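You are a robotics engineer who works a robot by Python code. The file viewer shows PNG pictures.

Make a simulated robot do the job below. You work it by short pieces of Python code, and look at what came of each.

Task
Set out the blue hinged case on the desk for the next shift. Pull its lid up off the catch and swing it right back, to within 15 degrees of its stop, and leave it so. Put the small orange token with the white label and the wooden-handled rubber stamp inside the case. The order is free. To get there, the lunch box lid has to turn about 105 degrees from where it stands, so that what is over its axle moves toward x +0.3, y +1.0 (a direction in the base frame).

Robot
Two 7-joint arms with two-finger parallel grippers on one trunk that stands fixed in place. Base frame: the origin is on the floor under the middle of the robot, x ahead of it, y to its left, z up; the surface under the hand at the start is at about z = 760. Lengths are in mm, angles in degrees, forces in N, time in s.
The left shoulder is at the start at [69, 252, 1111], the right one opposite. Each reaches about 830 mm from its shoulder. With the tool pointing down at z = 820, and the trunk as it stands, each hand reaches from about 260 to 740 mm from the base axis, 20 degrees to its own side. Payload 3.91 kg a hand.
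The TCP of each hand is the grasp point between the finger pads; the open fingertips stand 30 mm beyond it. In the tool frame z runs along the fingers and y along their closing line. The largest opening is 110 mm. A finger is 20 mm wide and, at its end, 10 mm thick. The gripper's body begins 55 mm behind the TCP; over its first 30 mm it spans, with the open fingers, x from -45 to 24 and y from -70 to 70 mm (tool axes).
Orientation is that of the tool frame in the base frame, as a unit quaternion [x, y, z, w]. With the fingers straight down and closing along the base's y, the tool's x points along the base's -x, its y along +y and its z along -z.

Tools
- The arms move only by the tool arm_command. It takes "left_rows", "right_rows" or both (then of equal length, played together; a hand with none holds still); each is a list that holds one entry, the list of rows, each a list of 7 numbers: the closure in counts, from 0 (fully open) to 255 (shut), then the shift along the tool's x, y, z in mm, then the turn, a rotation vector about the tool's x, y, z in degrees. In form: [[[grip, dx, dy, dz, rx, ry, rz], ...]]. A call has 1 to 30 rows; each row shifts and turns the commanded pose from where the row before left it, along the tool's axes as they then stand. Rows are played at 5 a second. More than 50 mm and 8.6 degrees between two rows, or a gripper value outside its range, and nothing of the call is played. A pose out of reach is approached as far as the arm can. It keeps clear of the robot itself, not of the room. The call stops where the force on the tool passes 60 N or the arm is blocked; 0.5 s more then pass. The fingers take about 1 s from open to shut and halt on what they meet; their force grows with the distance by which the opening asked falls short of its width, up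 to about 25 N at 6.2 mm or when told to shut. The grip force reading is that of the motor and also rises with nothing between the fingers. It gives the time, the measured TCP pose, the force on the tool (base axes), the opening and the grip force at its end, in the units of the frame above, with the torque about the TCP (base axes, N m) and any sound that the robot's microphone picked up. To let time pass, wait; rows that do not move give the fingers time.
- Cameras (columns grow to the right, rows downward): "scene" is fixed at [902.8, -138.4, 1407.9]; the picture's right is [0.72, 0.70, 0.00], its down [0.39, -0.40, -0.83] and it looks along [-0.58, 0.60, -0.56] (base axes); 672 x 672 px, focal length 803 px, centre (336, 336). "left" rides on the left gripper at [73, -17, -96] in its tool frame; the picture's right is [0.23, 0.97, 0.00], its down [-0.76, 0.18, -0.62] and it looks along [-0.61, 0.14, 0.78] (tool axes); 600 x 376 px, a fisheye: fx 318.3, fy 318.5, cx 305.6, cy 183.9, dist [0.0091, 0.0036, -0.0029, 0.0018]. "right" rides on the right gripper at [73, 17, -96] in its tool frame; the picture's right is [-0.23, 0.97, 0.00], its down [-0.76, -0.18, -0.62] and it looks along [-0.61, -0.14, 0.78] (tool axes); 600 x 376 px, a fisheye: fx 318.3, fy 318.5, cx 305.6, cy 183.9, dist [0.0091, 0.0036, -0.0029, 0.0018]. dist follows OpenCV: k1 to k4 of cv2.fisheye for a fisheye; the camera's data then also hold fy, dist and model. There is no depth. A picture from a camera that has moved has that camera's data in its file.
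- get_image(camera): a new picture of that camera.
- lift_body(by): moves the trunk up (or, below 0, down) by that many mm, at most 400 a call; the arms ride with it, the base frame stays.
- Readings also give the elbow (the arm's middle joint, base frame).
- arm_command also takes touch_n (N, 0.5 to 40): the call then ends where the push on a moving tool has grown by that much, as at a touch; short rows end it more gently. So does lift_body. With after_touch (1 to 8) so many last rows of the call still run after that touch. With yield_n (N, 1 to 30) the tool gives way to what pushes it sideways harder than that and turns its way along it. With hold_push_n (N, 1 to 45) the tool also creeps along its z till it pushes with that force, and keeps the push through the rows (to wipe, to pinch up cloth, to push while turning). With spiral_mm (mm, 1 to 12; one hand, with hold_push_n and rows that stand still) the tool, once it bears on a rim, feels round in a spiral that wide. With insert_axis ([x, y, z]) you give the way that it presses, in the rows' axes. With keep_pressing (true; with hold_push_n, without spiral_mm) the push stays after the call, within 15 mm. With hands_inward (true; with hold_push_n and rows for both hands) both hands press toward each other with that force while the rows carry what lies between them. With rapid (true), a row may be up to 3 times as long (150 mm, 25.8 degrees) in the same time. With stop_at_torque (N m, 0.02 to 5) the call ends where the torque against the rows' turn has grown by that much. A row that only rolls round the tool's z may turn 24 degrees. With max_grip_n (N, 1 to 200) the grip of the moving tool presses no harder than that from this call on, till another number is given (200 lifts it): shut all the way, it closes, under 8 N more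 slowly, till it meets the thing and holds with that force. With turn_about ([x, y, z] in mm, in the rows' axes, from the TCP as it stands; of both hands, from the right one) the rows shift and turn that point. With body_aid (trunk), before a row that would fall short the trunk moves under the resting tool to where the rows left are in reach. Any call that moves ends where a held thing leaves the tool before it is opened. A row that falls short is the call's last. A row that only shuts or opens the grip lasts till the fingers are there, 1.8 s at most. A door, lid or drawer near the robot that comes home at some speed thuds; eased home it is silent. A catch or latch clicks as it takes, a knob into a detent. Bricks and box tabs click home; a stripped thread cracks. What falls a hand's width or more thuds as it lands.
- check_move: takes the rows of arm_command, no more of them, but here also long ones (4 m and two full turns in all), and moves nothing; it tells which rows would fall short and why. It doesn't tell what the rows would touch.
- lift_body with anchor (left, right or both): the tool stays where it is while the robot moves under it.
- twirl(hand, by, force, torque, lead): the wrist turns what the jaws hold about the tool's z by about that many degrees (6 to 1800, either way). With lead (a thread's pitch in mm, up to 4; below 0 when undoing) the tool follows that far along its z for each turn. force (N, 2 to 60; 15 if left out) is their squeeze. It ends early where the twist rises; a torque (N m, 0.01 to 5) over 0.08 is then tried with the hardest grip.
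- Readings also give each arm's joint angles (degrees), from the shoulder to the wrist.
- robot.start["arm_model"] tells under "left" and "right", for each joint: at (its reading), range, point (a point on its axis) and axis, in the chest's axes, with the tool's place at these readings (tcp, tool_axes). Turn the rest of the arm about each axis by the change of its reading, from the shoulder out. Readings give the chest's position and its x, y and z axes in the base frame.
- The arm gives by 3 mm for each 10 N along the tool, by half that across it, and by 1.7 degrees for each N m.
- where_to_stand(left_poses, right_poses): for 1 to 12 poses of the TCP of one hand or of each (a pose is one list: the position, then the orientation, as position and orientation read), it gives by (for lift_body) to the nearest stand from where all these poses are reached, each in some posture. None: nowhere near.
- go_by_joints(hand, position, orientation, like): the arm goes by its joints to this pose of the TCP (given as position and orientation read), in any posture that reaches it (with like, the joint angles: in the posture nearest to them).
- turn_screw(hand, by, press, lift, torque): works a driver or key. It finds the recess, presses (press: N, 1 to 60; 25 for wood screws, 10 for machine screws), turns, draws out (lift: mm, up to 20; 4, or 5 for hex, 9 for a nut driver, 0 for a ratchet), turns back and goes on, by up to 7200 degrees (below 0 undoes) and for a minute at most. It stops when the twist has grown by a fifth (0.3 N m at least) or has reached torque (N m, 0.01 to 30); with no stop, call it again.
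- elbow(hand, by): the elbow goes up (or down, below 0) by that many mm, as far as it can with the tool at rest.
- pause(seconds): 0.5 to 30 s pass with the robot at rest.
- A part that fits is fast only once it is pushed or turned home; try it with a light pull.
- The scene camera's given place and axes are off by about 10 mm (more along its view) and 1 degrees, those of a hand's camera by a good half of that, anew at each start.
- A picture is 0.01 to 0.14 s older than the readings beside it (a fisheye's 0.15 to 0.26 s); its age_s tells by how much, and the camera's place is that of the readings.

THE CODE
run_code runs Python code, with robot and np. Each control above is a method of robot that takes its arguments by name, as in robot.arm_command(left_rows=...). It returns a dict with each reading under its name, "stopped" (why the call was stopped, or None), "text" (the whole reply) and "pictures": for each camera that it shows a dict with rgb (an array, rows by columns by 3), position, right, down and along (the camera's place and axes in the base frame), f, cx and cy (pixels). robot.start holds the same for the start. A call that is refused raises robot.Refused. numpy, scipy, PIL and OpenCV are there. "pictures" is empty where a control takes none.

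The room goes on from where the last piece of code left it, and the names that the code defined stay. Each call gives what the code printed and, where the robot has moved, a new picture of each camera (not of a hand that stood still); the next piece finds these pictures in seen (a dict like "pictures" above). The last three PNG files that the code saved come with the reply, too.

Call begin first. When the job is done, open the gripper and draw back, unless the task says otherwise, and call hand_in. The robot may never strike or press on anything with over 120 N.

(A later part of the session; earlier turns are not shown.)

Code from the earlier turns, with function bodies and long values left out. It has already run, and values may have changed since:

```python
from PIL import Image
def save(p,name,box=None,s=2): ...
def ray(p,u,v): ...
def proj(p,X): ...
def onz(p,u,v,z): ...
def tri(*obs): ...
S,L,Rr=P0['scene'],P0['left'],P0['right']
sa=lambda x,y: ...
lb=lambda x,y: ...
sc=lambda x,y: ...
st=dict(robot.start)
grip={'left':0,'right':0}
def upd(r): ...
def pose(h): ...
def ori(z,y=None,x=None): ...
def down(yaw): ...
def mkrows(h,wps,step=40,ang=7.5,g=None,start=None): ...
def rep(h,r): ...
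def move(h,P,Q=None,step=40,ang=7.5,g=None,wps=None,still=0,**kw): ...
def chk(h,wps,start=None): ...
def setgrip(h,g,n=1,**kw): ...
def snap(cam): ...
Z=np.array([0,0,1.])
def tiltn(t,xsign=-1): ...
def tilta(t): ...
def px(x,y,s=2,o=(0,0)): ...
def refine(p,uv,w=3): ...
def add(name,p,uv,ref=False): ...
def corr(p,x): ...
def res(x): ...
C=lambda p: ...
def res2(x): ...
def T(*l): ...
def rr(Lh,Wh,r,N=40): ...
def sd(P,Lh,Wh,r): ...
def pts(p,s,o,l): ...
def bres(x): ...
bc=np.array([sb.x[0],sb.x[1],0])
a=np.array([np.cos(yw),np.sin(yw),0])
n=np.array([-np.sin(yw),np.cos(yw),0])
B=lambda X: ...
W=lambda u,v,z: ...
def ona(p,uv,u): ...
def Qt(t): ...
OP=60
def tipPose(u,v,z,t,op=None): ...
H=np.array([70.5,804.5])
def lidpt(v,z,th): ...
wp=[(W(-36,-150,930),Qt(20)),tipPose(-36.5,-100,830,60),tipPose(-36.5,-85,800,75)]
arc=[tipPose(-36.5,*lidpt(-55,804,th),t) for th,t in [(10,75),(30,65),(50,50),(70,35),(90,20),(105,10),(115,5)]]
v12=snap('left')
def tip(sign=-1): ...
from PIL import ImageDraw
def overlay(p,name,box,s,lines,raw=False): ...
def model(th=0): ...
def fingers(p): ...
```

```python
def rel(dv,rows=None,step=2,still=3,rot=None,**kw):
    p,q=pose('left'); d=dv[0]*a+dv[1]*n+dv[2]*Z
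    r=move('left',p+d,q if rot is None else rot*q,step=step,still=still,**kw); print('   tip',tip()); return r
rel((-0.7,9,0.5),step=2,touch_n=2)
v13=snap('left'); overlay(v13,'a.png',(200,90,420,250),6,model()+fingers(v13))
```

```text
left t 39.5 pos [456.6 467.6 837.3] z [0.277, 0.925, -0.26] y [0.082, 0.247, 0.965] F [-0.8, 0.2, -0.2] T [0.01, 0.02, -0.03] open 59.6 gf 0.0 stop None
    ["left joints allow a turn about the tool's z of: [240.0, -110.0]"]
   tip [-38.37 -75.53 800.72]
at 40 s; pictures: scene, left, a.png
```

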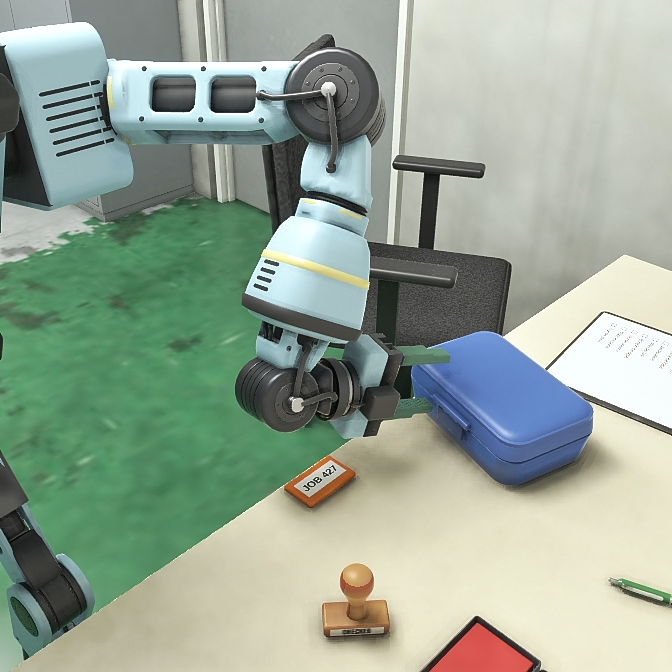

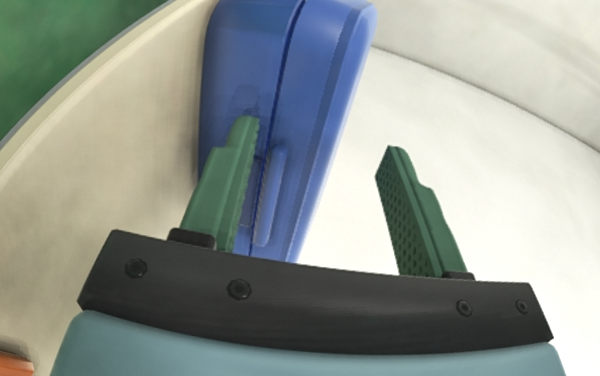

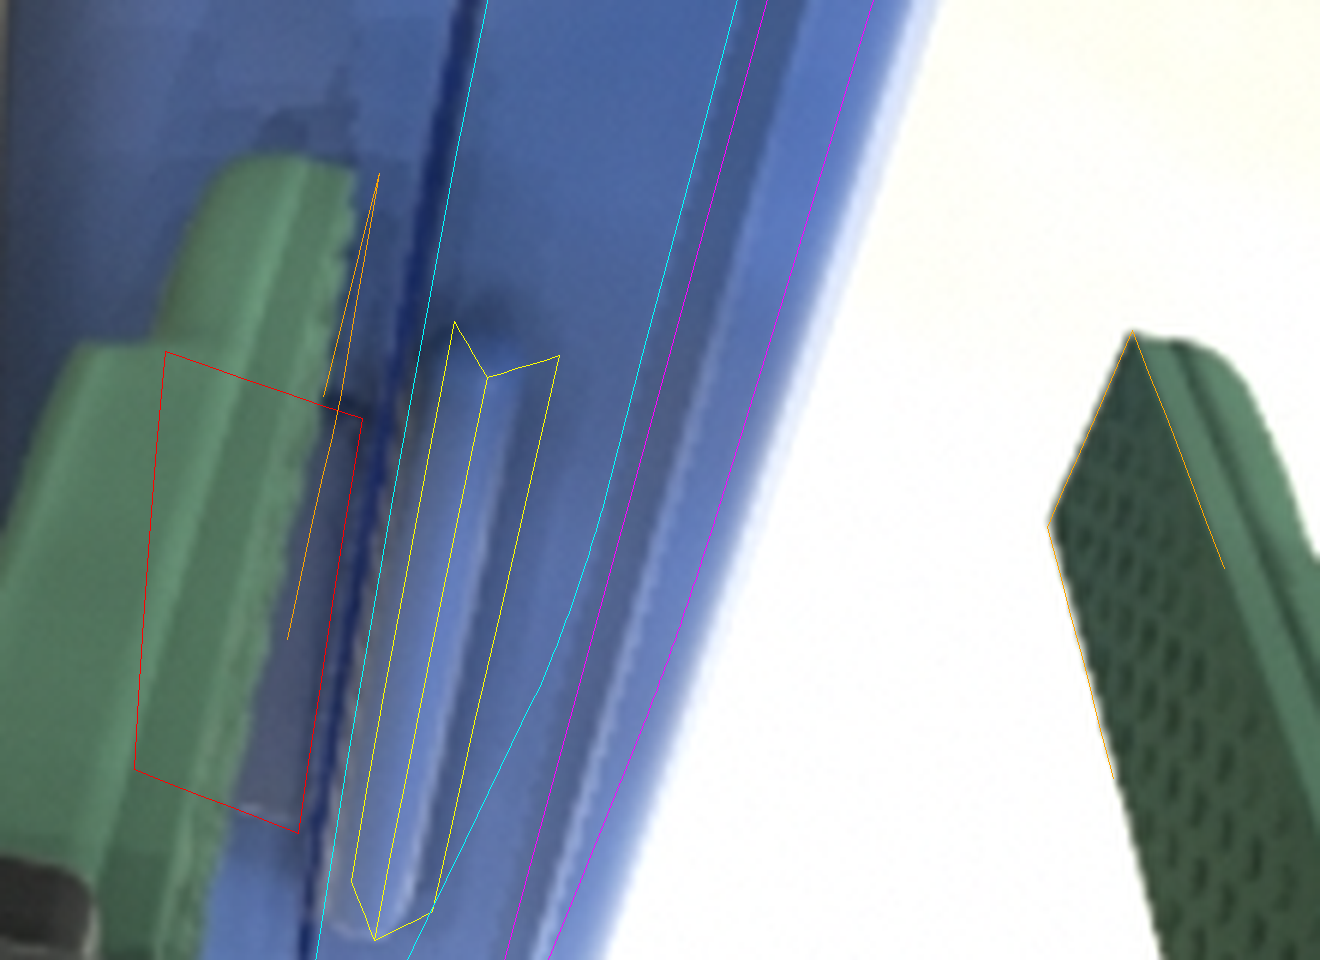

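```python
rel((1.2,4,0),step=1,touch_n=1.5)
v14=snap('left'); overlay(v14,'a.png',(200,90,420,250),6,model()+fingers(v14))
rel((0,3,0),step=.6,touch_n=1.2)
v15=snap('left'); overlay(v15,'b.png',(200,90,420,250),6,model()+fingers(v15))
```

```text
left t 41.3 pos [459.4 471.4 837.2] z [0.277, 0.925, -0.26] y [0.082, 0.247, 0.965] F [0.1, -0.3, 0.6] T [-0.03, 0.02, 0.01] open 59.6 gf 0.0 stop None
    ["left joints allow a turn about the tool's z of: [240.0, -110.0]"]
   tip [-36.78 -71.08 800.62]
left t 43.1 pos [461.6 473.6 836.5] z [0.277, 0.924, -0.263] y [0.082, 0.25, 0.965] F [-1.5, -0.5, 0.9] T [-0.02, 0.03, 0.01] open 59.7 gf 0.0 stop None
    ["left joints allow a turn about the tool's z of: [240.0, -110.0]"]
   tip [-35.3  -68.46 799.81]
at 43 s; pictures: scene, left, a.png, b.png
```

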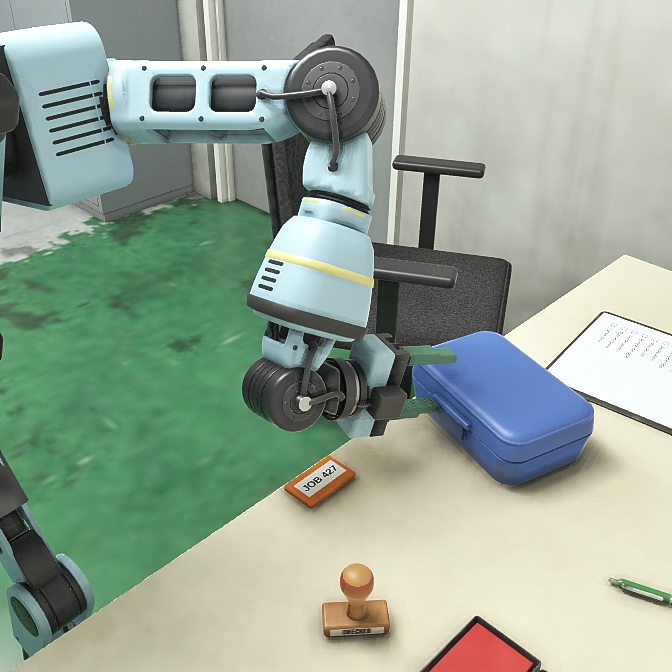

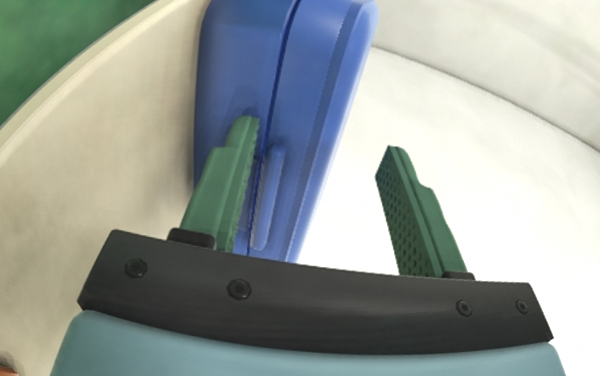

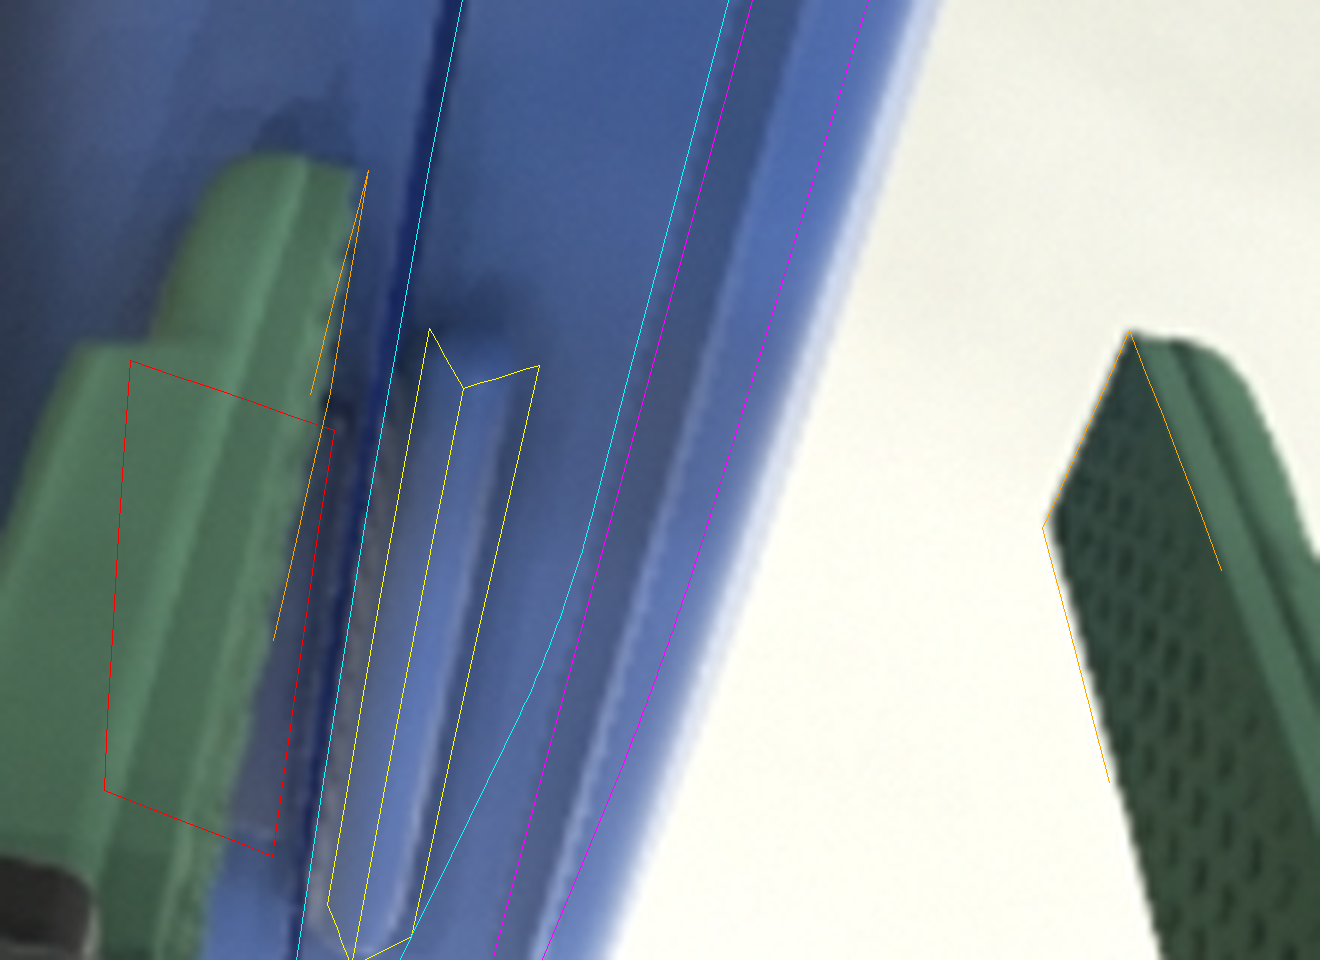

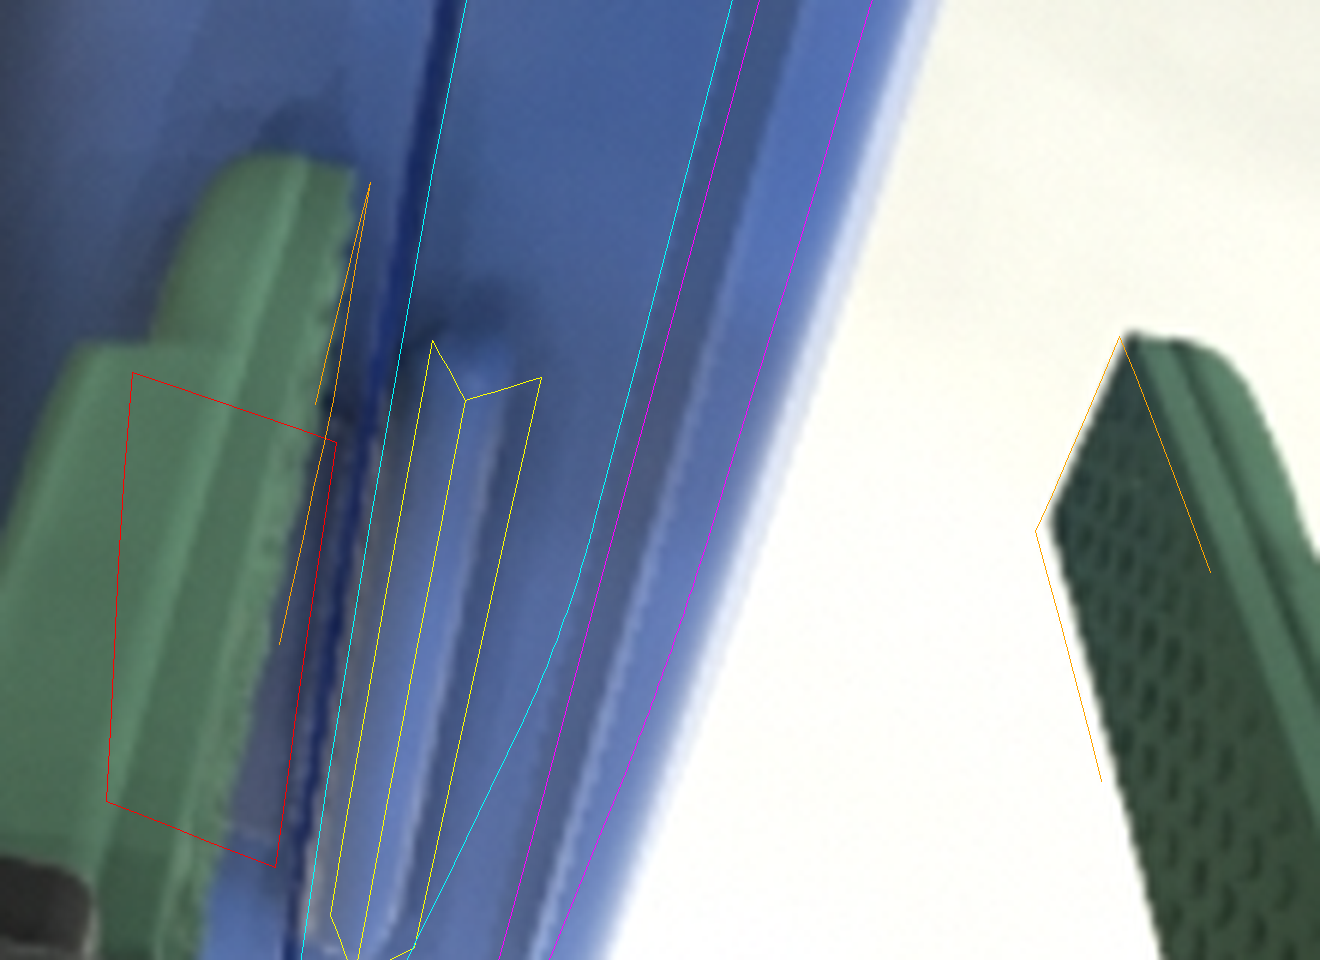

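```python
s1=snap('scene')
def side(ps,name,box,s):
    ims=[Image.fromarray(p['rgb']).crop(box) for p in ps]; w,h=ims[0].size
    im=Image.new('RGB',(w*s*len(ims),h*s))
    for i,x in enumerate(ims): im.paste(x.resize((w*s,h*s),Image.LANCZOS),(i*w*s,0))
    im.save(name)
side([S,s1],'a.png',(400,360,500,460),7)
d=np.abs(S['rgb'].astype(int)-s1['rgb']).sum(2).clip(0,255).astype(np.uint8)
save({'rgb':np.dstack([d]*3)},'b.png',(380,300,620,510),4)
```

```text
at 43 s; pictures: a.png, b.png
```

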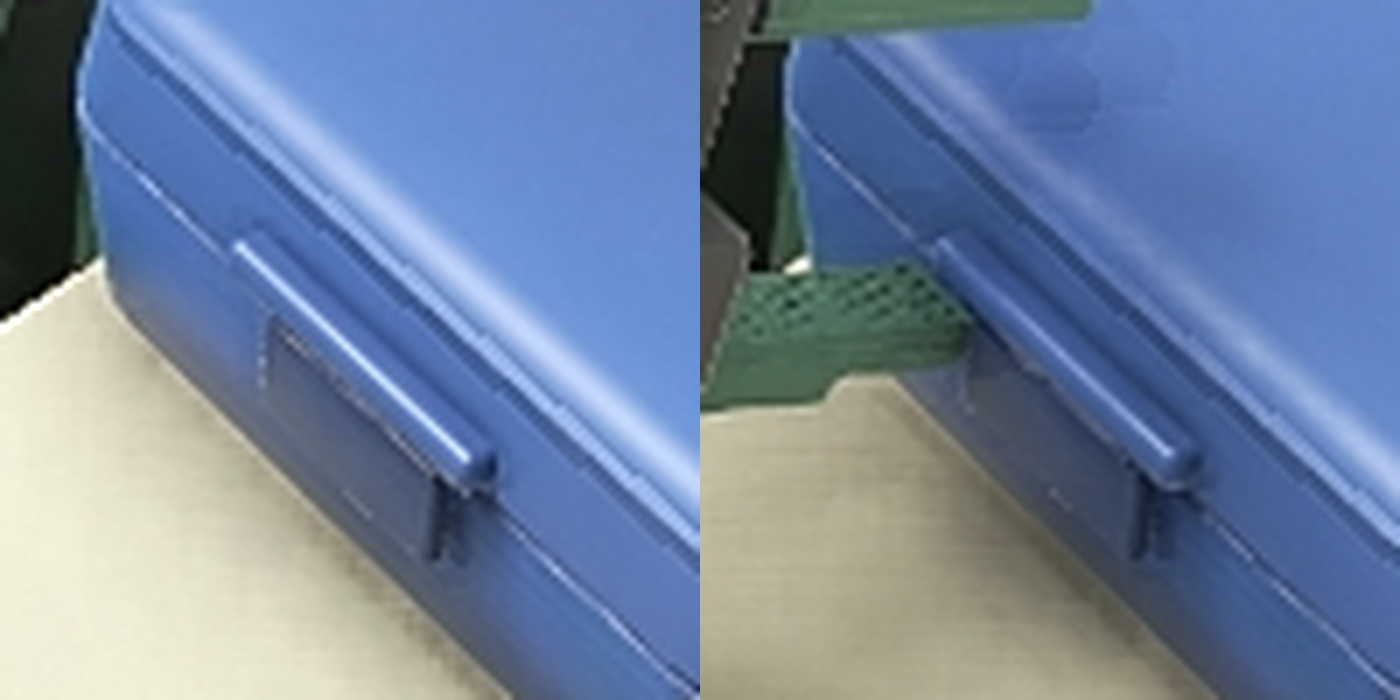

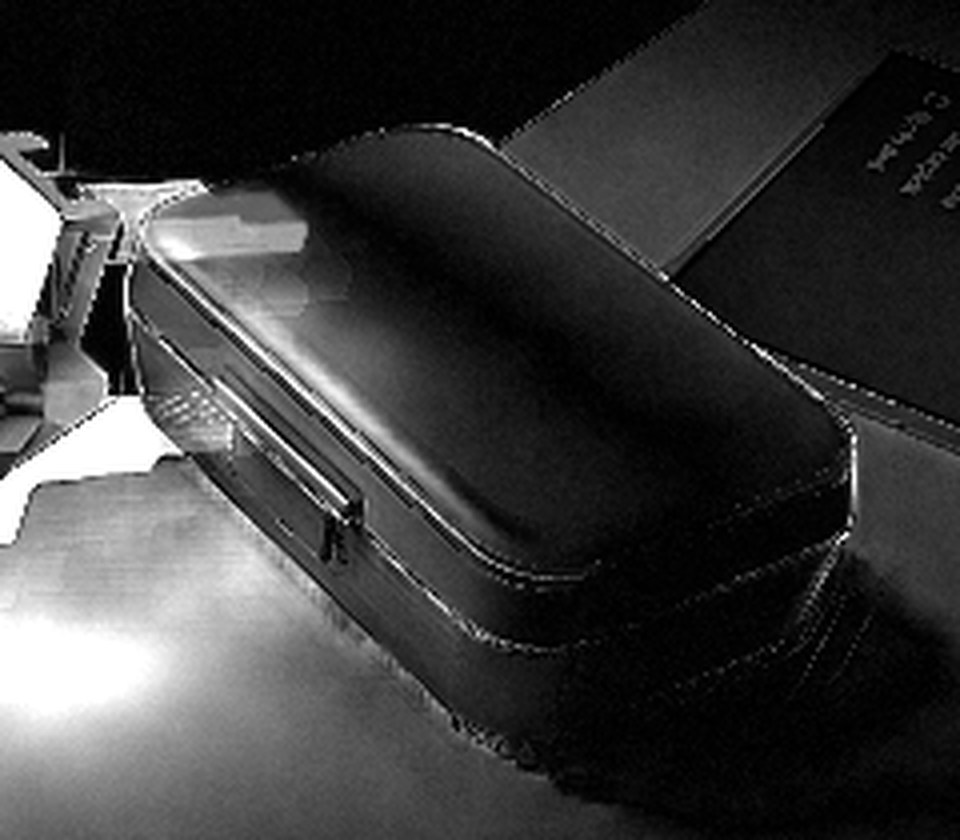

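```python
def relc(du,dv,dz,nrow=4,still=4,**kw):
    q=pose('left')[1]; d=q.inv().apply(du*a+dv*n+dz*Z)/nrow; g=grip['left']
    r=upd(robot.arm_command(left_rows=[[[g,*map(float,d),0,0,0]]*nrow+[[g,0,0,0,0,0,0]]*still],**kw)); rep('left',r); print('   tip',tip()); return r
relc(0,-1.0,6,nrow=5,touch_n=10)
h1=snap('left'); sA=snap('scene')
relc(0,0,5,nrow=5,touch_n=10)
h2=snap('left'); sB=snap('scene')
side([v15,h1,h2],'a.png',(180,60,380,270),3)
side([s1,sA,sB],'b.png',(400,340,540,500),4)
```

```text
left t 45.1 pos [461.5 472.6 843.4] z [0.277, 0.925, -0.26] y [0.082, 0.247, 0.965] F [-0.4, -1.3, -1.1] T [-0.03, -0.01, -0.01] open 59.4 gf 0.4 stop None
    ["left joints allow a turn about the tool's z of: [240.0, -110.0]"]
   tip [-35.12 -69.3  806.91]
left t 47.1 pos [461.  471.9 847.4] z [0.277, 0.925, -0.26] y [0.082, 0.247, 0.965] F [-0.2, -0.5, -0.3] T [-0.03, 0.01, -0.03] open 59.6 gf 0.2 stop None
    ["left joints allow a turn about the tool's z of: [240.0, -110.0]"]
   tip [-35.39 -70.14 810.82]
at 47 s; pictures: scene, left, a.png, b.png
```

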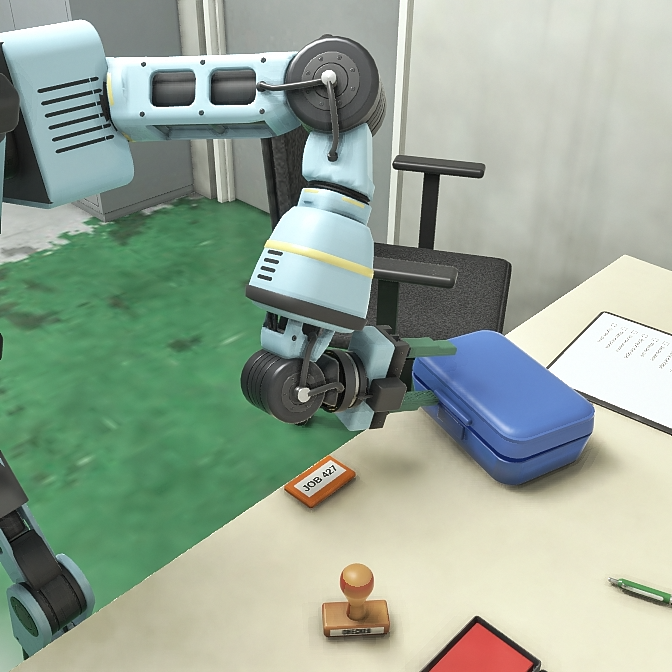

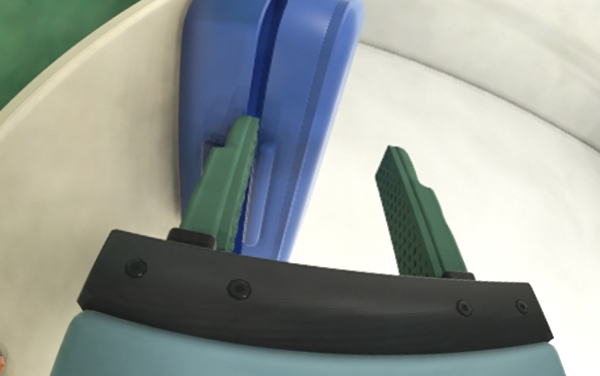

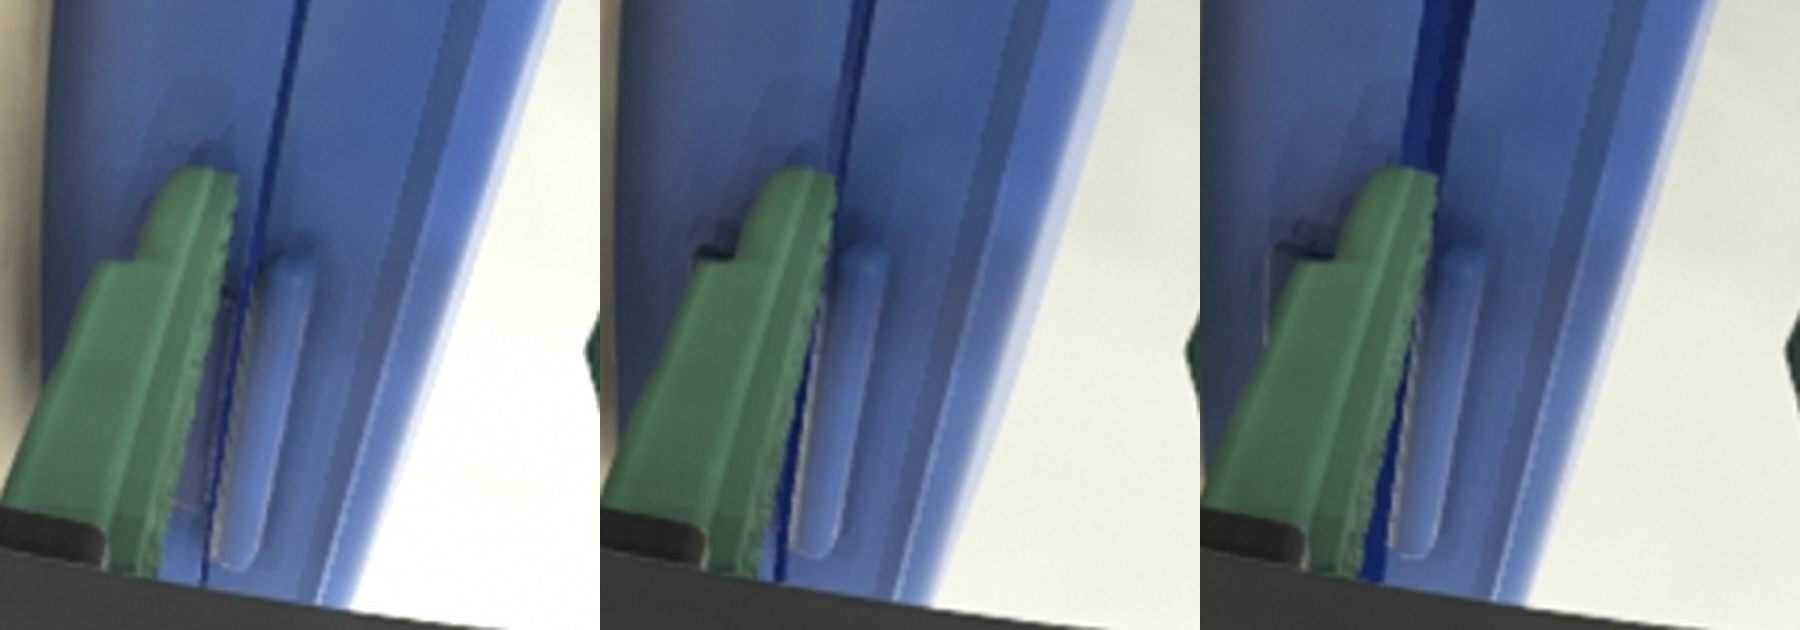

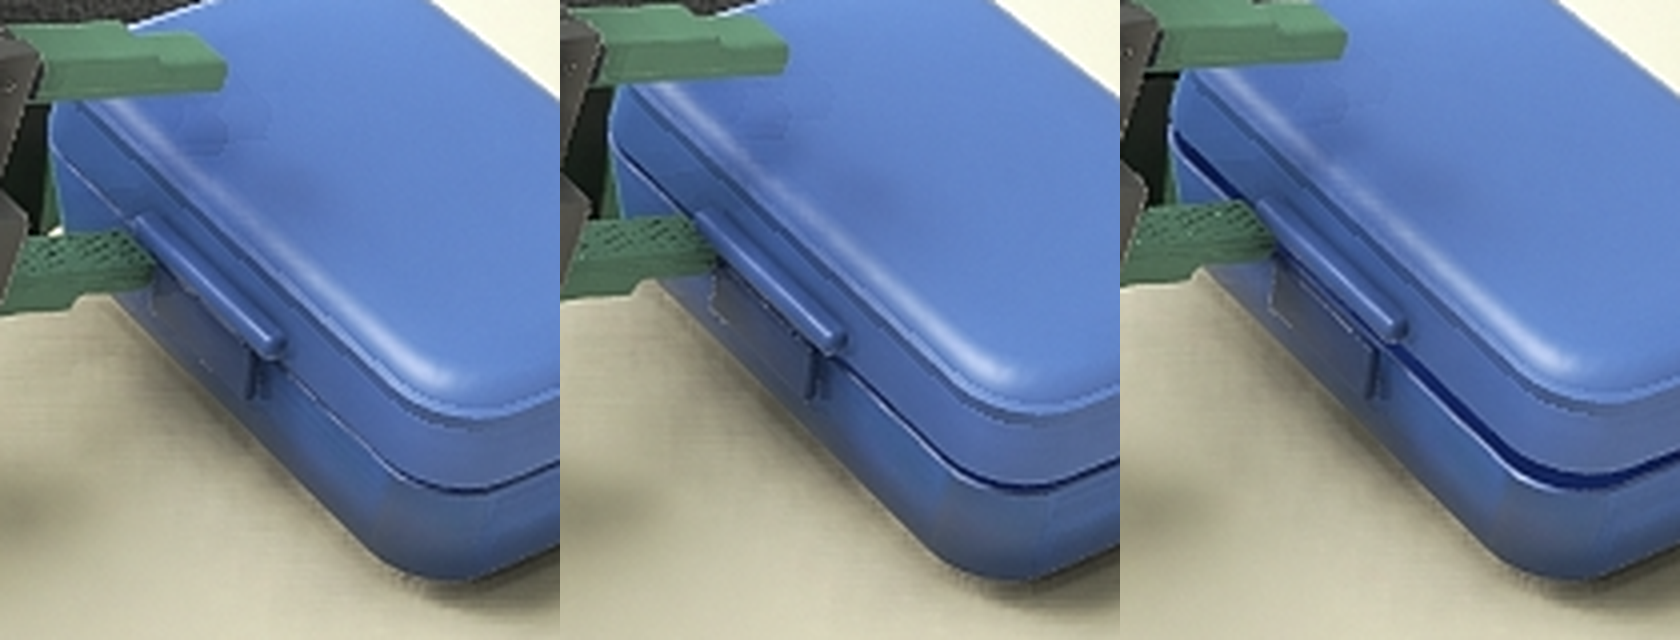

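```python
relc(0,4.2,24,nrow=10,touch_n=6,still=2)
h1=snap('left')
zt=pose('left')[1].apply([0,0,1])
relc(0,18*(zt@n),18*zt[2],nrow=8,touch_n=4,still=3)
h2=snap('left'); sB=snap('scene')
side([h1,h2],'a.png',(140,20,440,270),3)
save(sB,'b.png',(370,280,620,500),4)
```

```text
left t 49.7 pos [461.9 476.6 871.9] z [0.277, 0.924, -0.263] y [0.082, 0.25, 0.965] F [-0.8, -0.1, 0.0] T [0.0, 0.04, 0.0] open 59.6 gf 0.2 stop None
    ["left joints allow a turn about the tool's z of: [240.0, -120.0]"]
   tip [-35.87 -65.48 835.26]
left t 52.1 pos [464.3 493.4 867.9] z [0.277, 0.924, -0.263] y [0.082, 0.25, 0.965] F [-0.2, -0.4, -0.6] T [-0.02, 0.01, -0.01] open 59.6 gf 0.2 stop None
    ["left joints allow a turn about the tool's z of: [240.0, -120.0]"]
   tip [-38.41 -48.7  831.26]
at 52 s; pictures: scene, left, a.png, b.png
```

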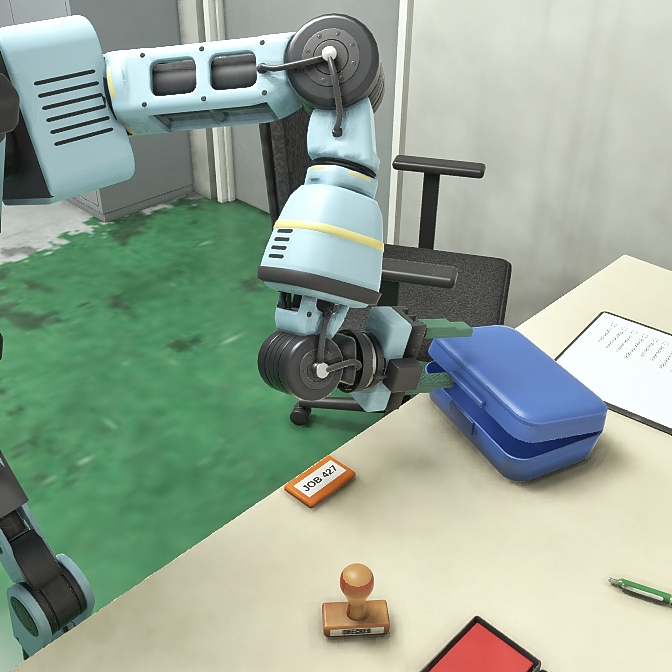

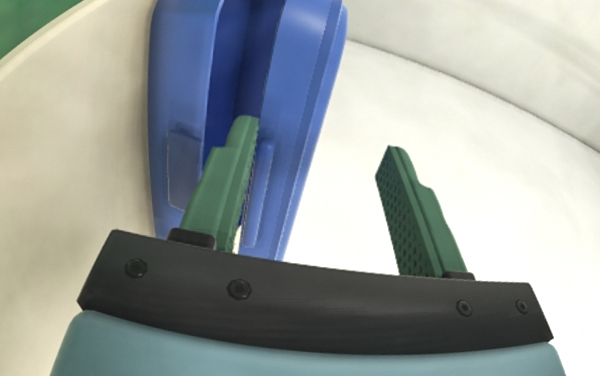

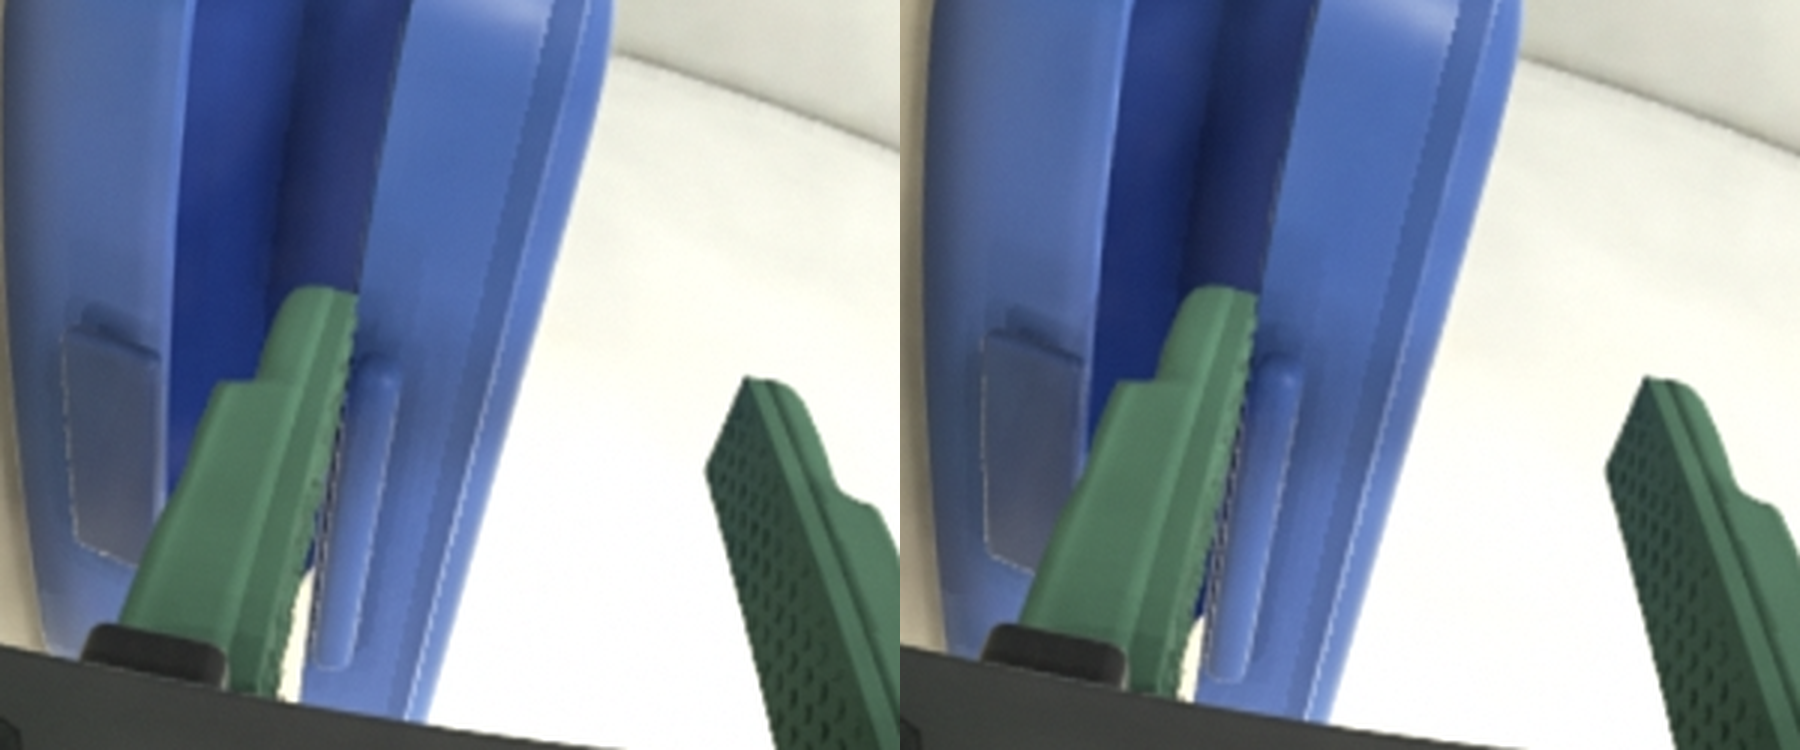

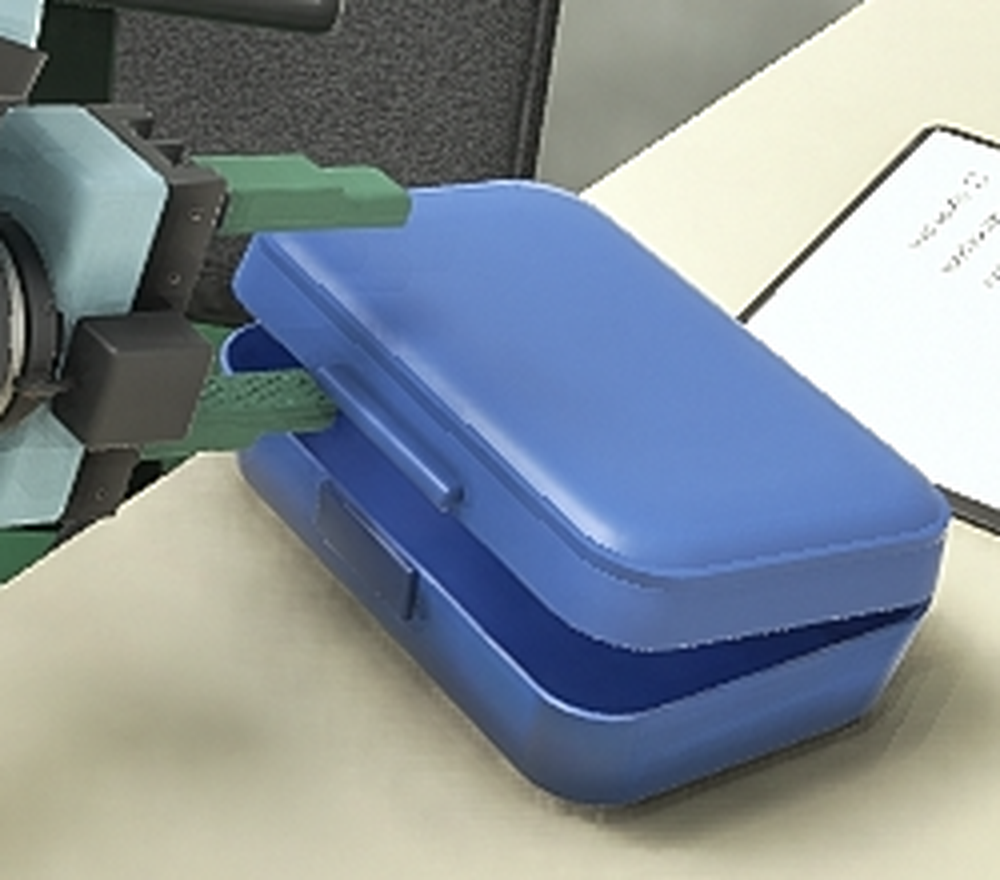

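```python
relc(0,-0.7,-4,nrow=4,touch_n=4,still=4)
h3=snap('left'); sC=snap('scene')
side([h2,h3],'a.png',(160,60,360,260),4)
side([sB,sC],'b.png',(410,320,530,440),6)
```

```text
left t 53.9 pos [465.2 492.9 863.9] z [0.277, 0.925, -0.26] y [0.082, 0.247, 0.965] F [0.6, 0.6, -0.2] T [-0.04, -0.01, 0.01] open 59.6 gf 0.1 stop None
    ["left joints allow a turn about the tool's z of: [240.0, -120.0]"]
   tip [-37.42 -48.82 827.32]
at 54 s; pictures: scene, left, a.png, b.png
```

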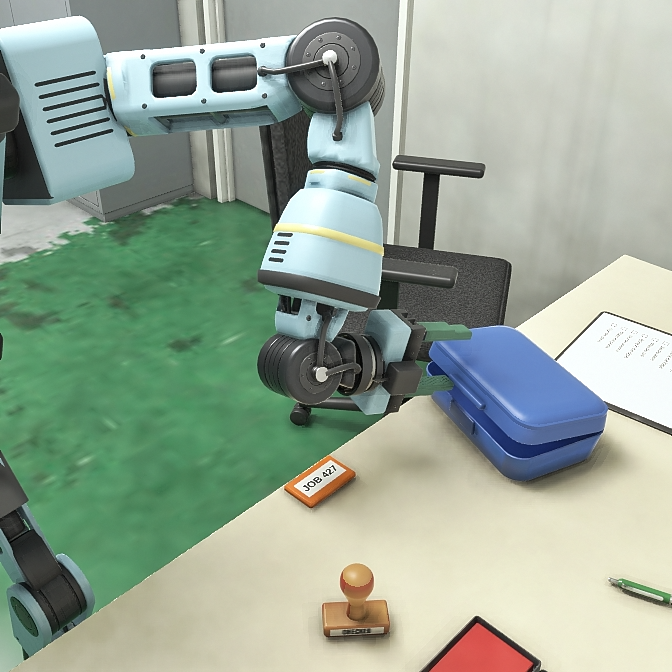

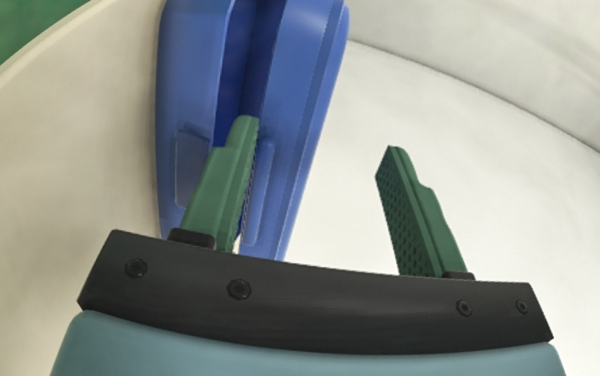

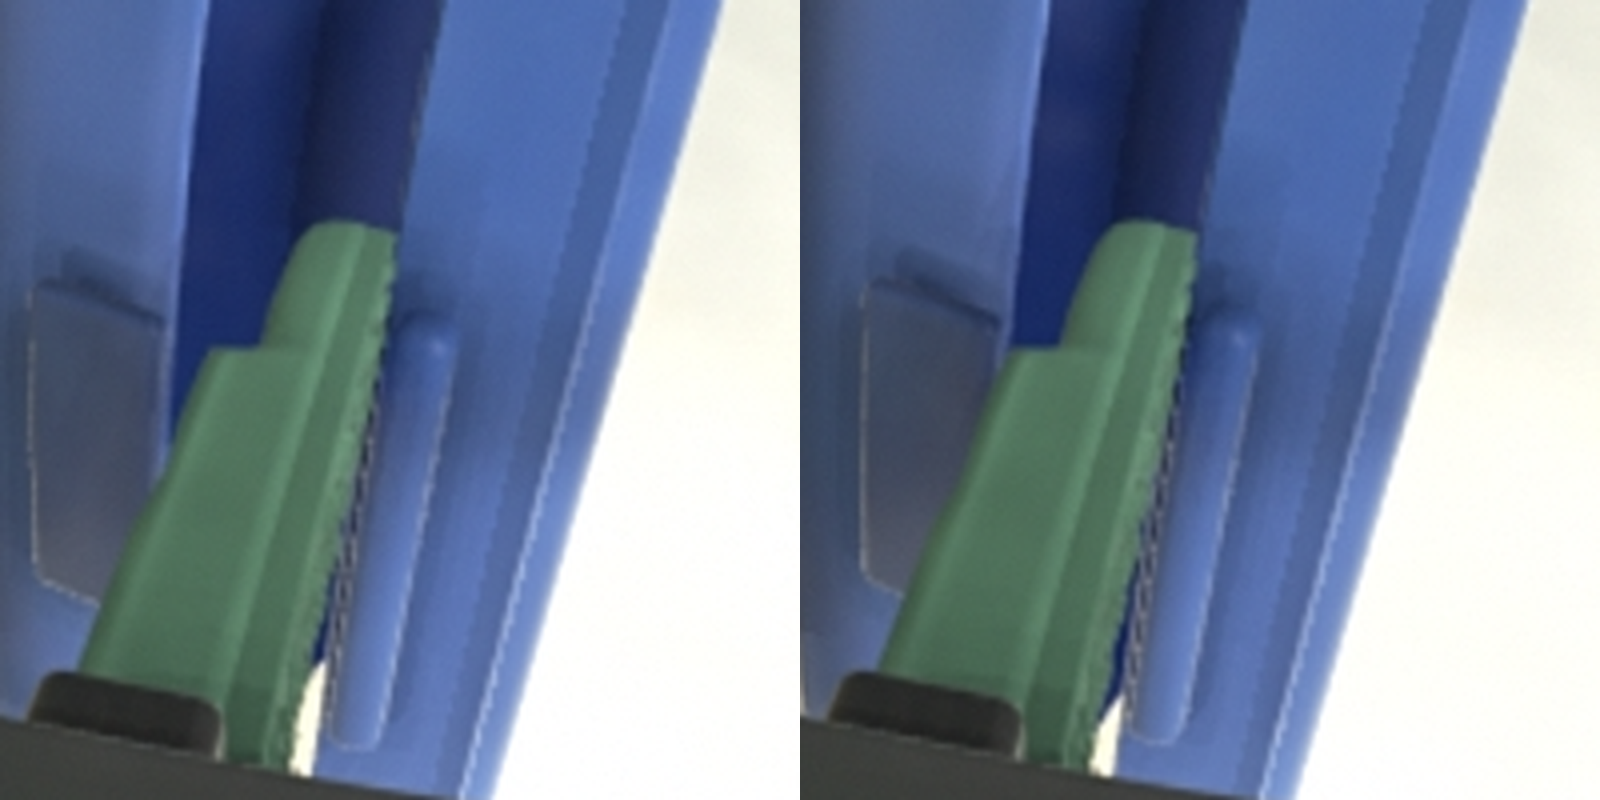

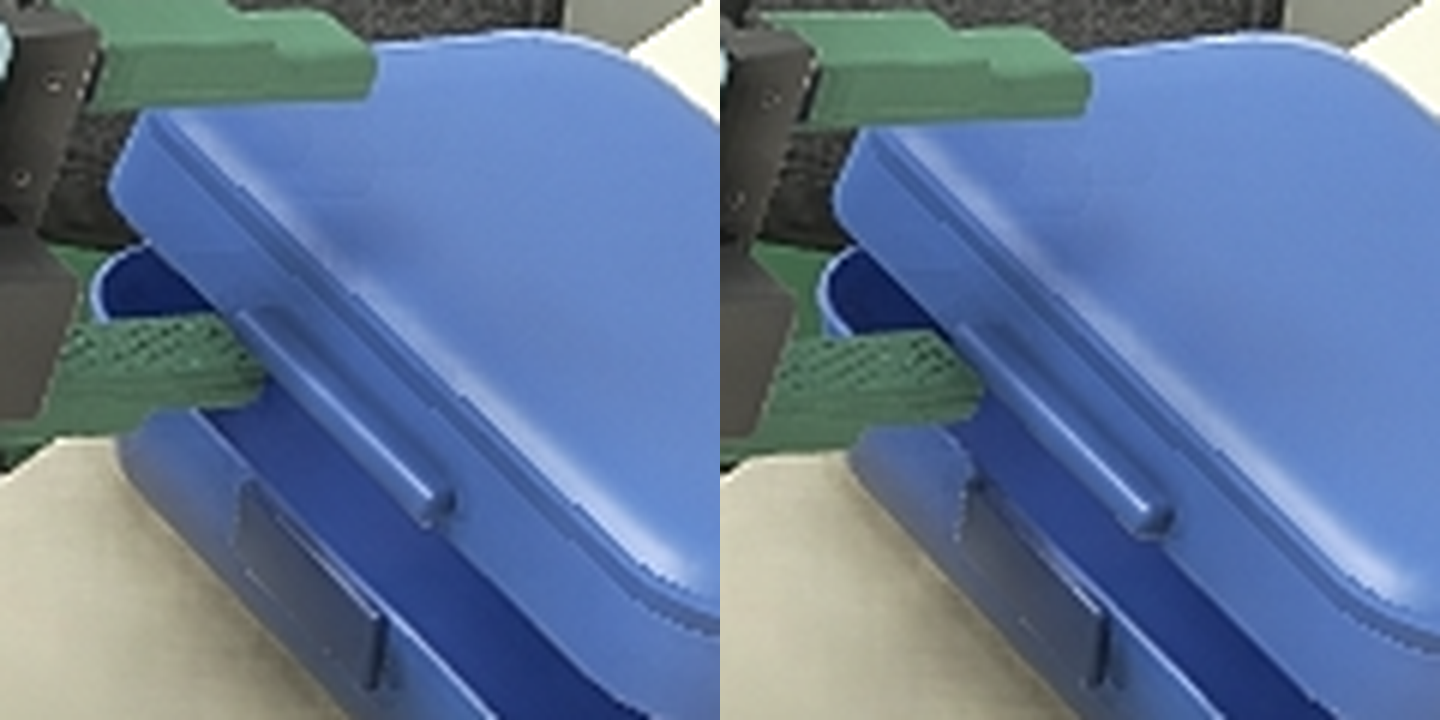

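```python
save(sC,'a.png',(400,300,620,500),6)
for nm,p,uv in [('S plate',S,px(408,698,5,(380,300))),('sC plate',sC,px(1098-720,684,6,(410,320)))]:
    print(nm,B(onz(C(p),*uv,784)))
def onv(p,uv,v):
    o,d=ray(C(p),*uv); t=(v-(o-bc)@n)/(d@n); return B(o+t*d)
print(B(onz(C(h3),*px(866-800,290,4,(160,60)),783)),B(onz(C(h3),*px(868-800,575,4,(160,60)),783)))
```

```text
S plate [ 25.22 -71.82 784.  ]
sC plate [ 23.43 -53.74 784.  ]
[-25.29 -52.47 783.  ] [ 22.86 -54.54 783.  ]
at 54 s; pictures: a.png
```

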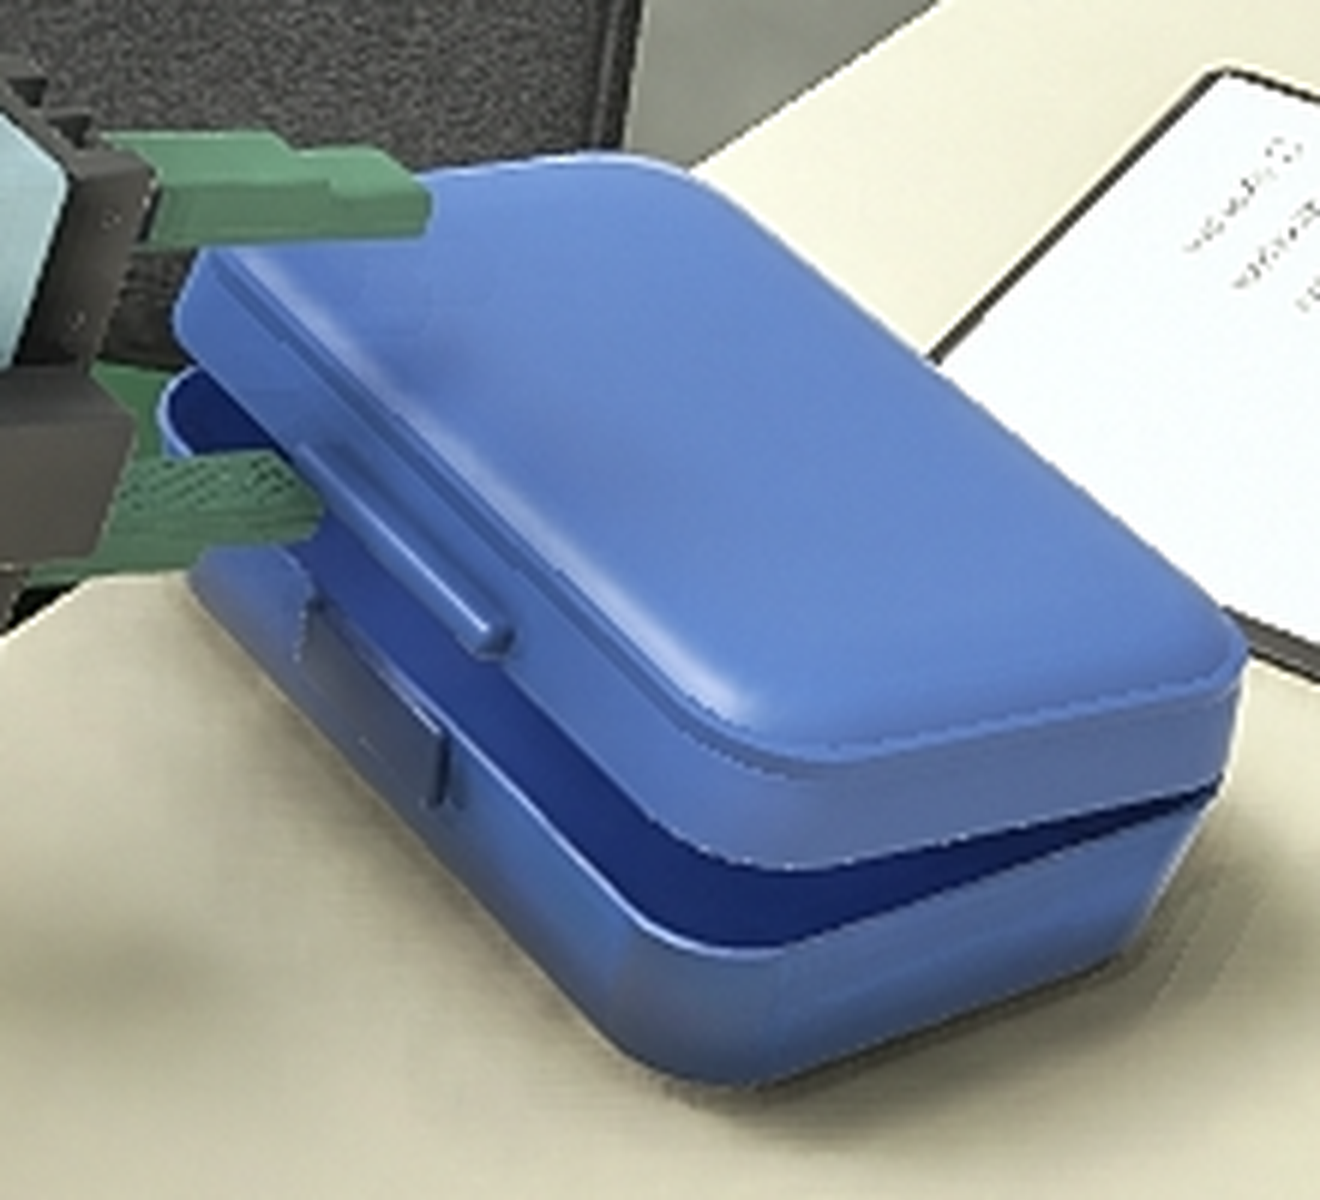

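```python
bc0=bc.copy(); bc=bc+19*n-1.5*a
H=np.array([70.0,804.0])
def cpt():
    p,q=pose('left'); return B(p+q.apply([0,-30,26]))
def polar(b): 
    d=b[1:]-H; return np.hypot(*d),np.degrees(np.arctan2(d[1],-d[0]))
print(cpt(),polar(cpt()))
cur=dict(r=143.6,ph=10.0,t=75.,u=-35.5)
def poseOf(c):
    Q=Qt(c['t']); P=W(c['u'],H[0]-c['r']*np.cos(np.radians(c['ph'])),H[1]+c['r']*np.sin(np.radians(c['ph'])))
    return P-Q.apply([0,-30,26]),Q
def arcmove(N,still=3,touch=5,**to):
    global cur
    new={**cur,**to}; wps=[poseOf({k:cur[k]+(new[k]-cur[k])*i/N for k in cur}) for i in range(1,N+1)]
    p0,q0=poseOf(cur)
    rows=mkrows('left',wps,step=50,ang=8,start=(p0,q0))+[[grip['left'],0,0,0,0,0,0]]*still
    print(robot.check_move(left_rows=[rows])['text'])
    r=upd(robot.arm_command(left_rows=[rows],touch_n=touch)); rep('left',r); cur=new
    print('   contact',cpt(),polar(cpt()),'aim',cur); return r
arcmove(14,ph=26,t=52)
h4=snap('left'); sD=snap('scene')
side([h3,h4],'a.png',(160,60,360,260),4)
save(sD,'b.png',(380,250,630,500),4)
```

```text
[-35.92 -71.74 828.17] (np.float64(143.78220944742293), np.float64(9.675845069648627))
every row is in reach
left t 57.5 pos [474.  518.3 906.3] z [0.229, 0.75, -0.62] y [0.182, 0.593, 0.784] F [0.6, -0.3, 0.9] T [-0.02, 0.0, -0.01] open 59.6 gf 0.5 stop None
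    ["left joints allow a turn about the tool's z of: [230.0, -140.0]"]
   contact [-34.59 -60.38 866.64] (np.float64(144.64670155683544), np.float64(25.662311946322333)) aim {'r': 143.6, 'ph': 26, 't': 52, 'u': -35.5}
at 58 s; pictures: scene, left, a.png, b.png
```

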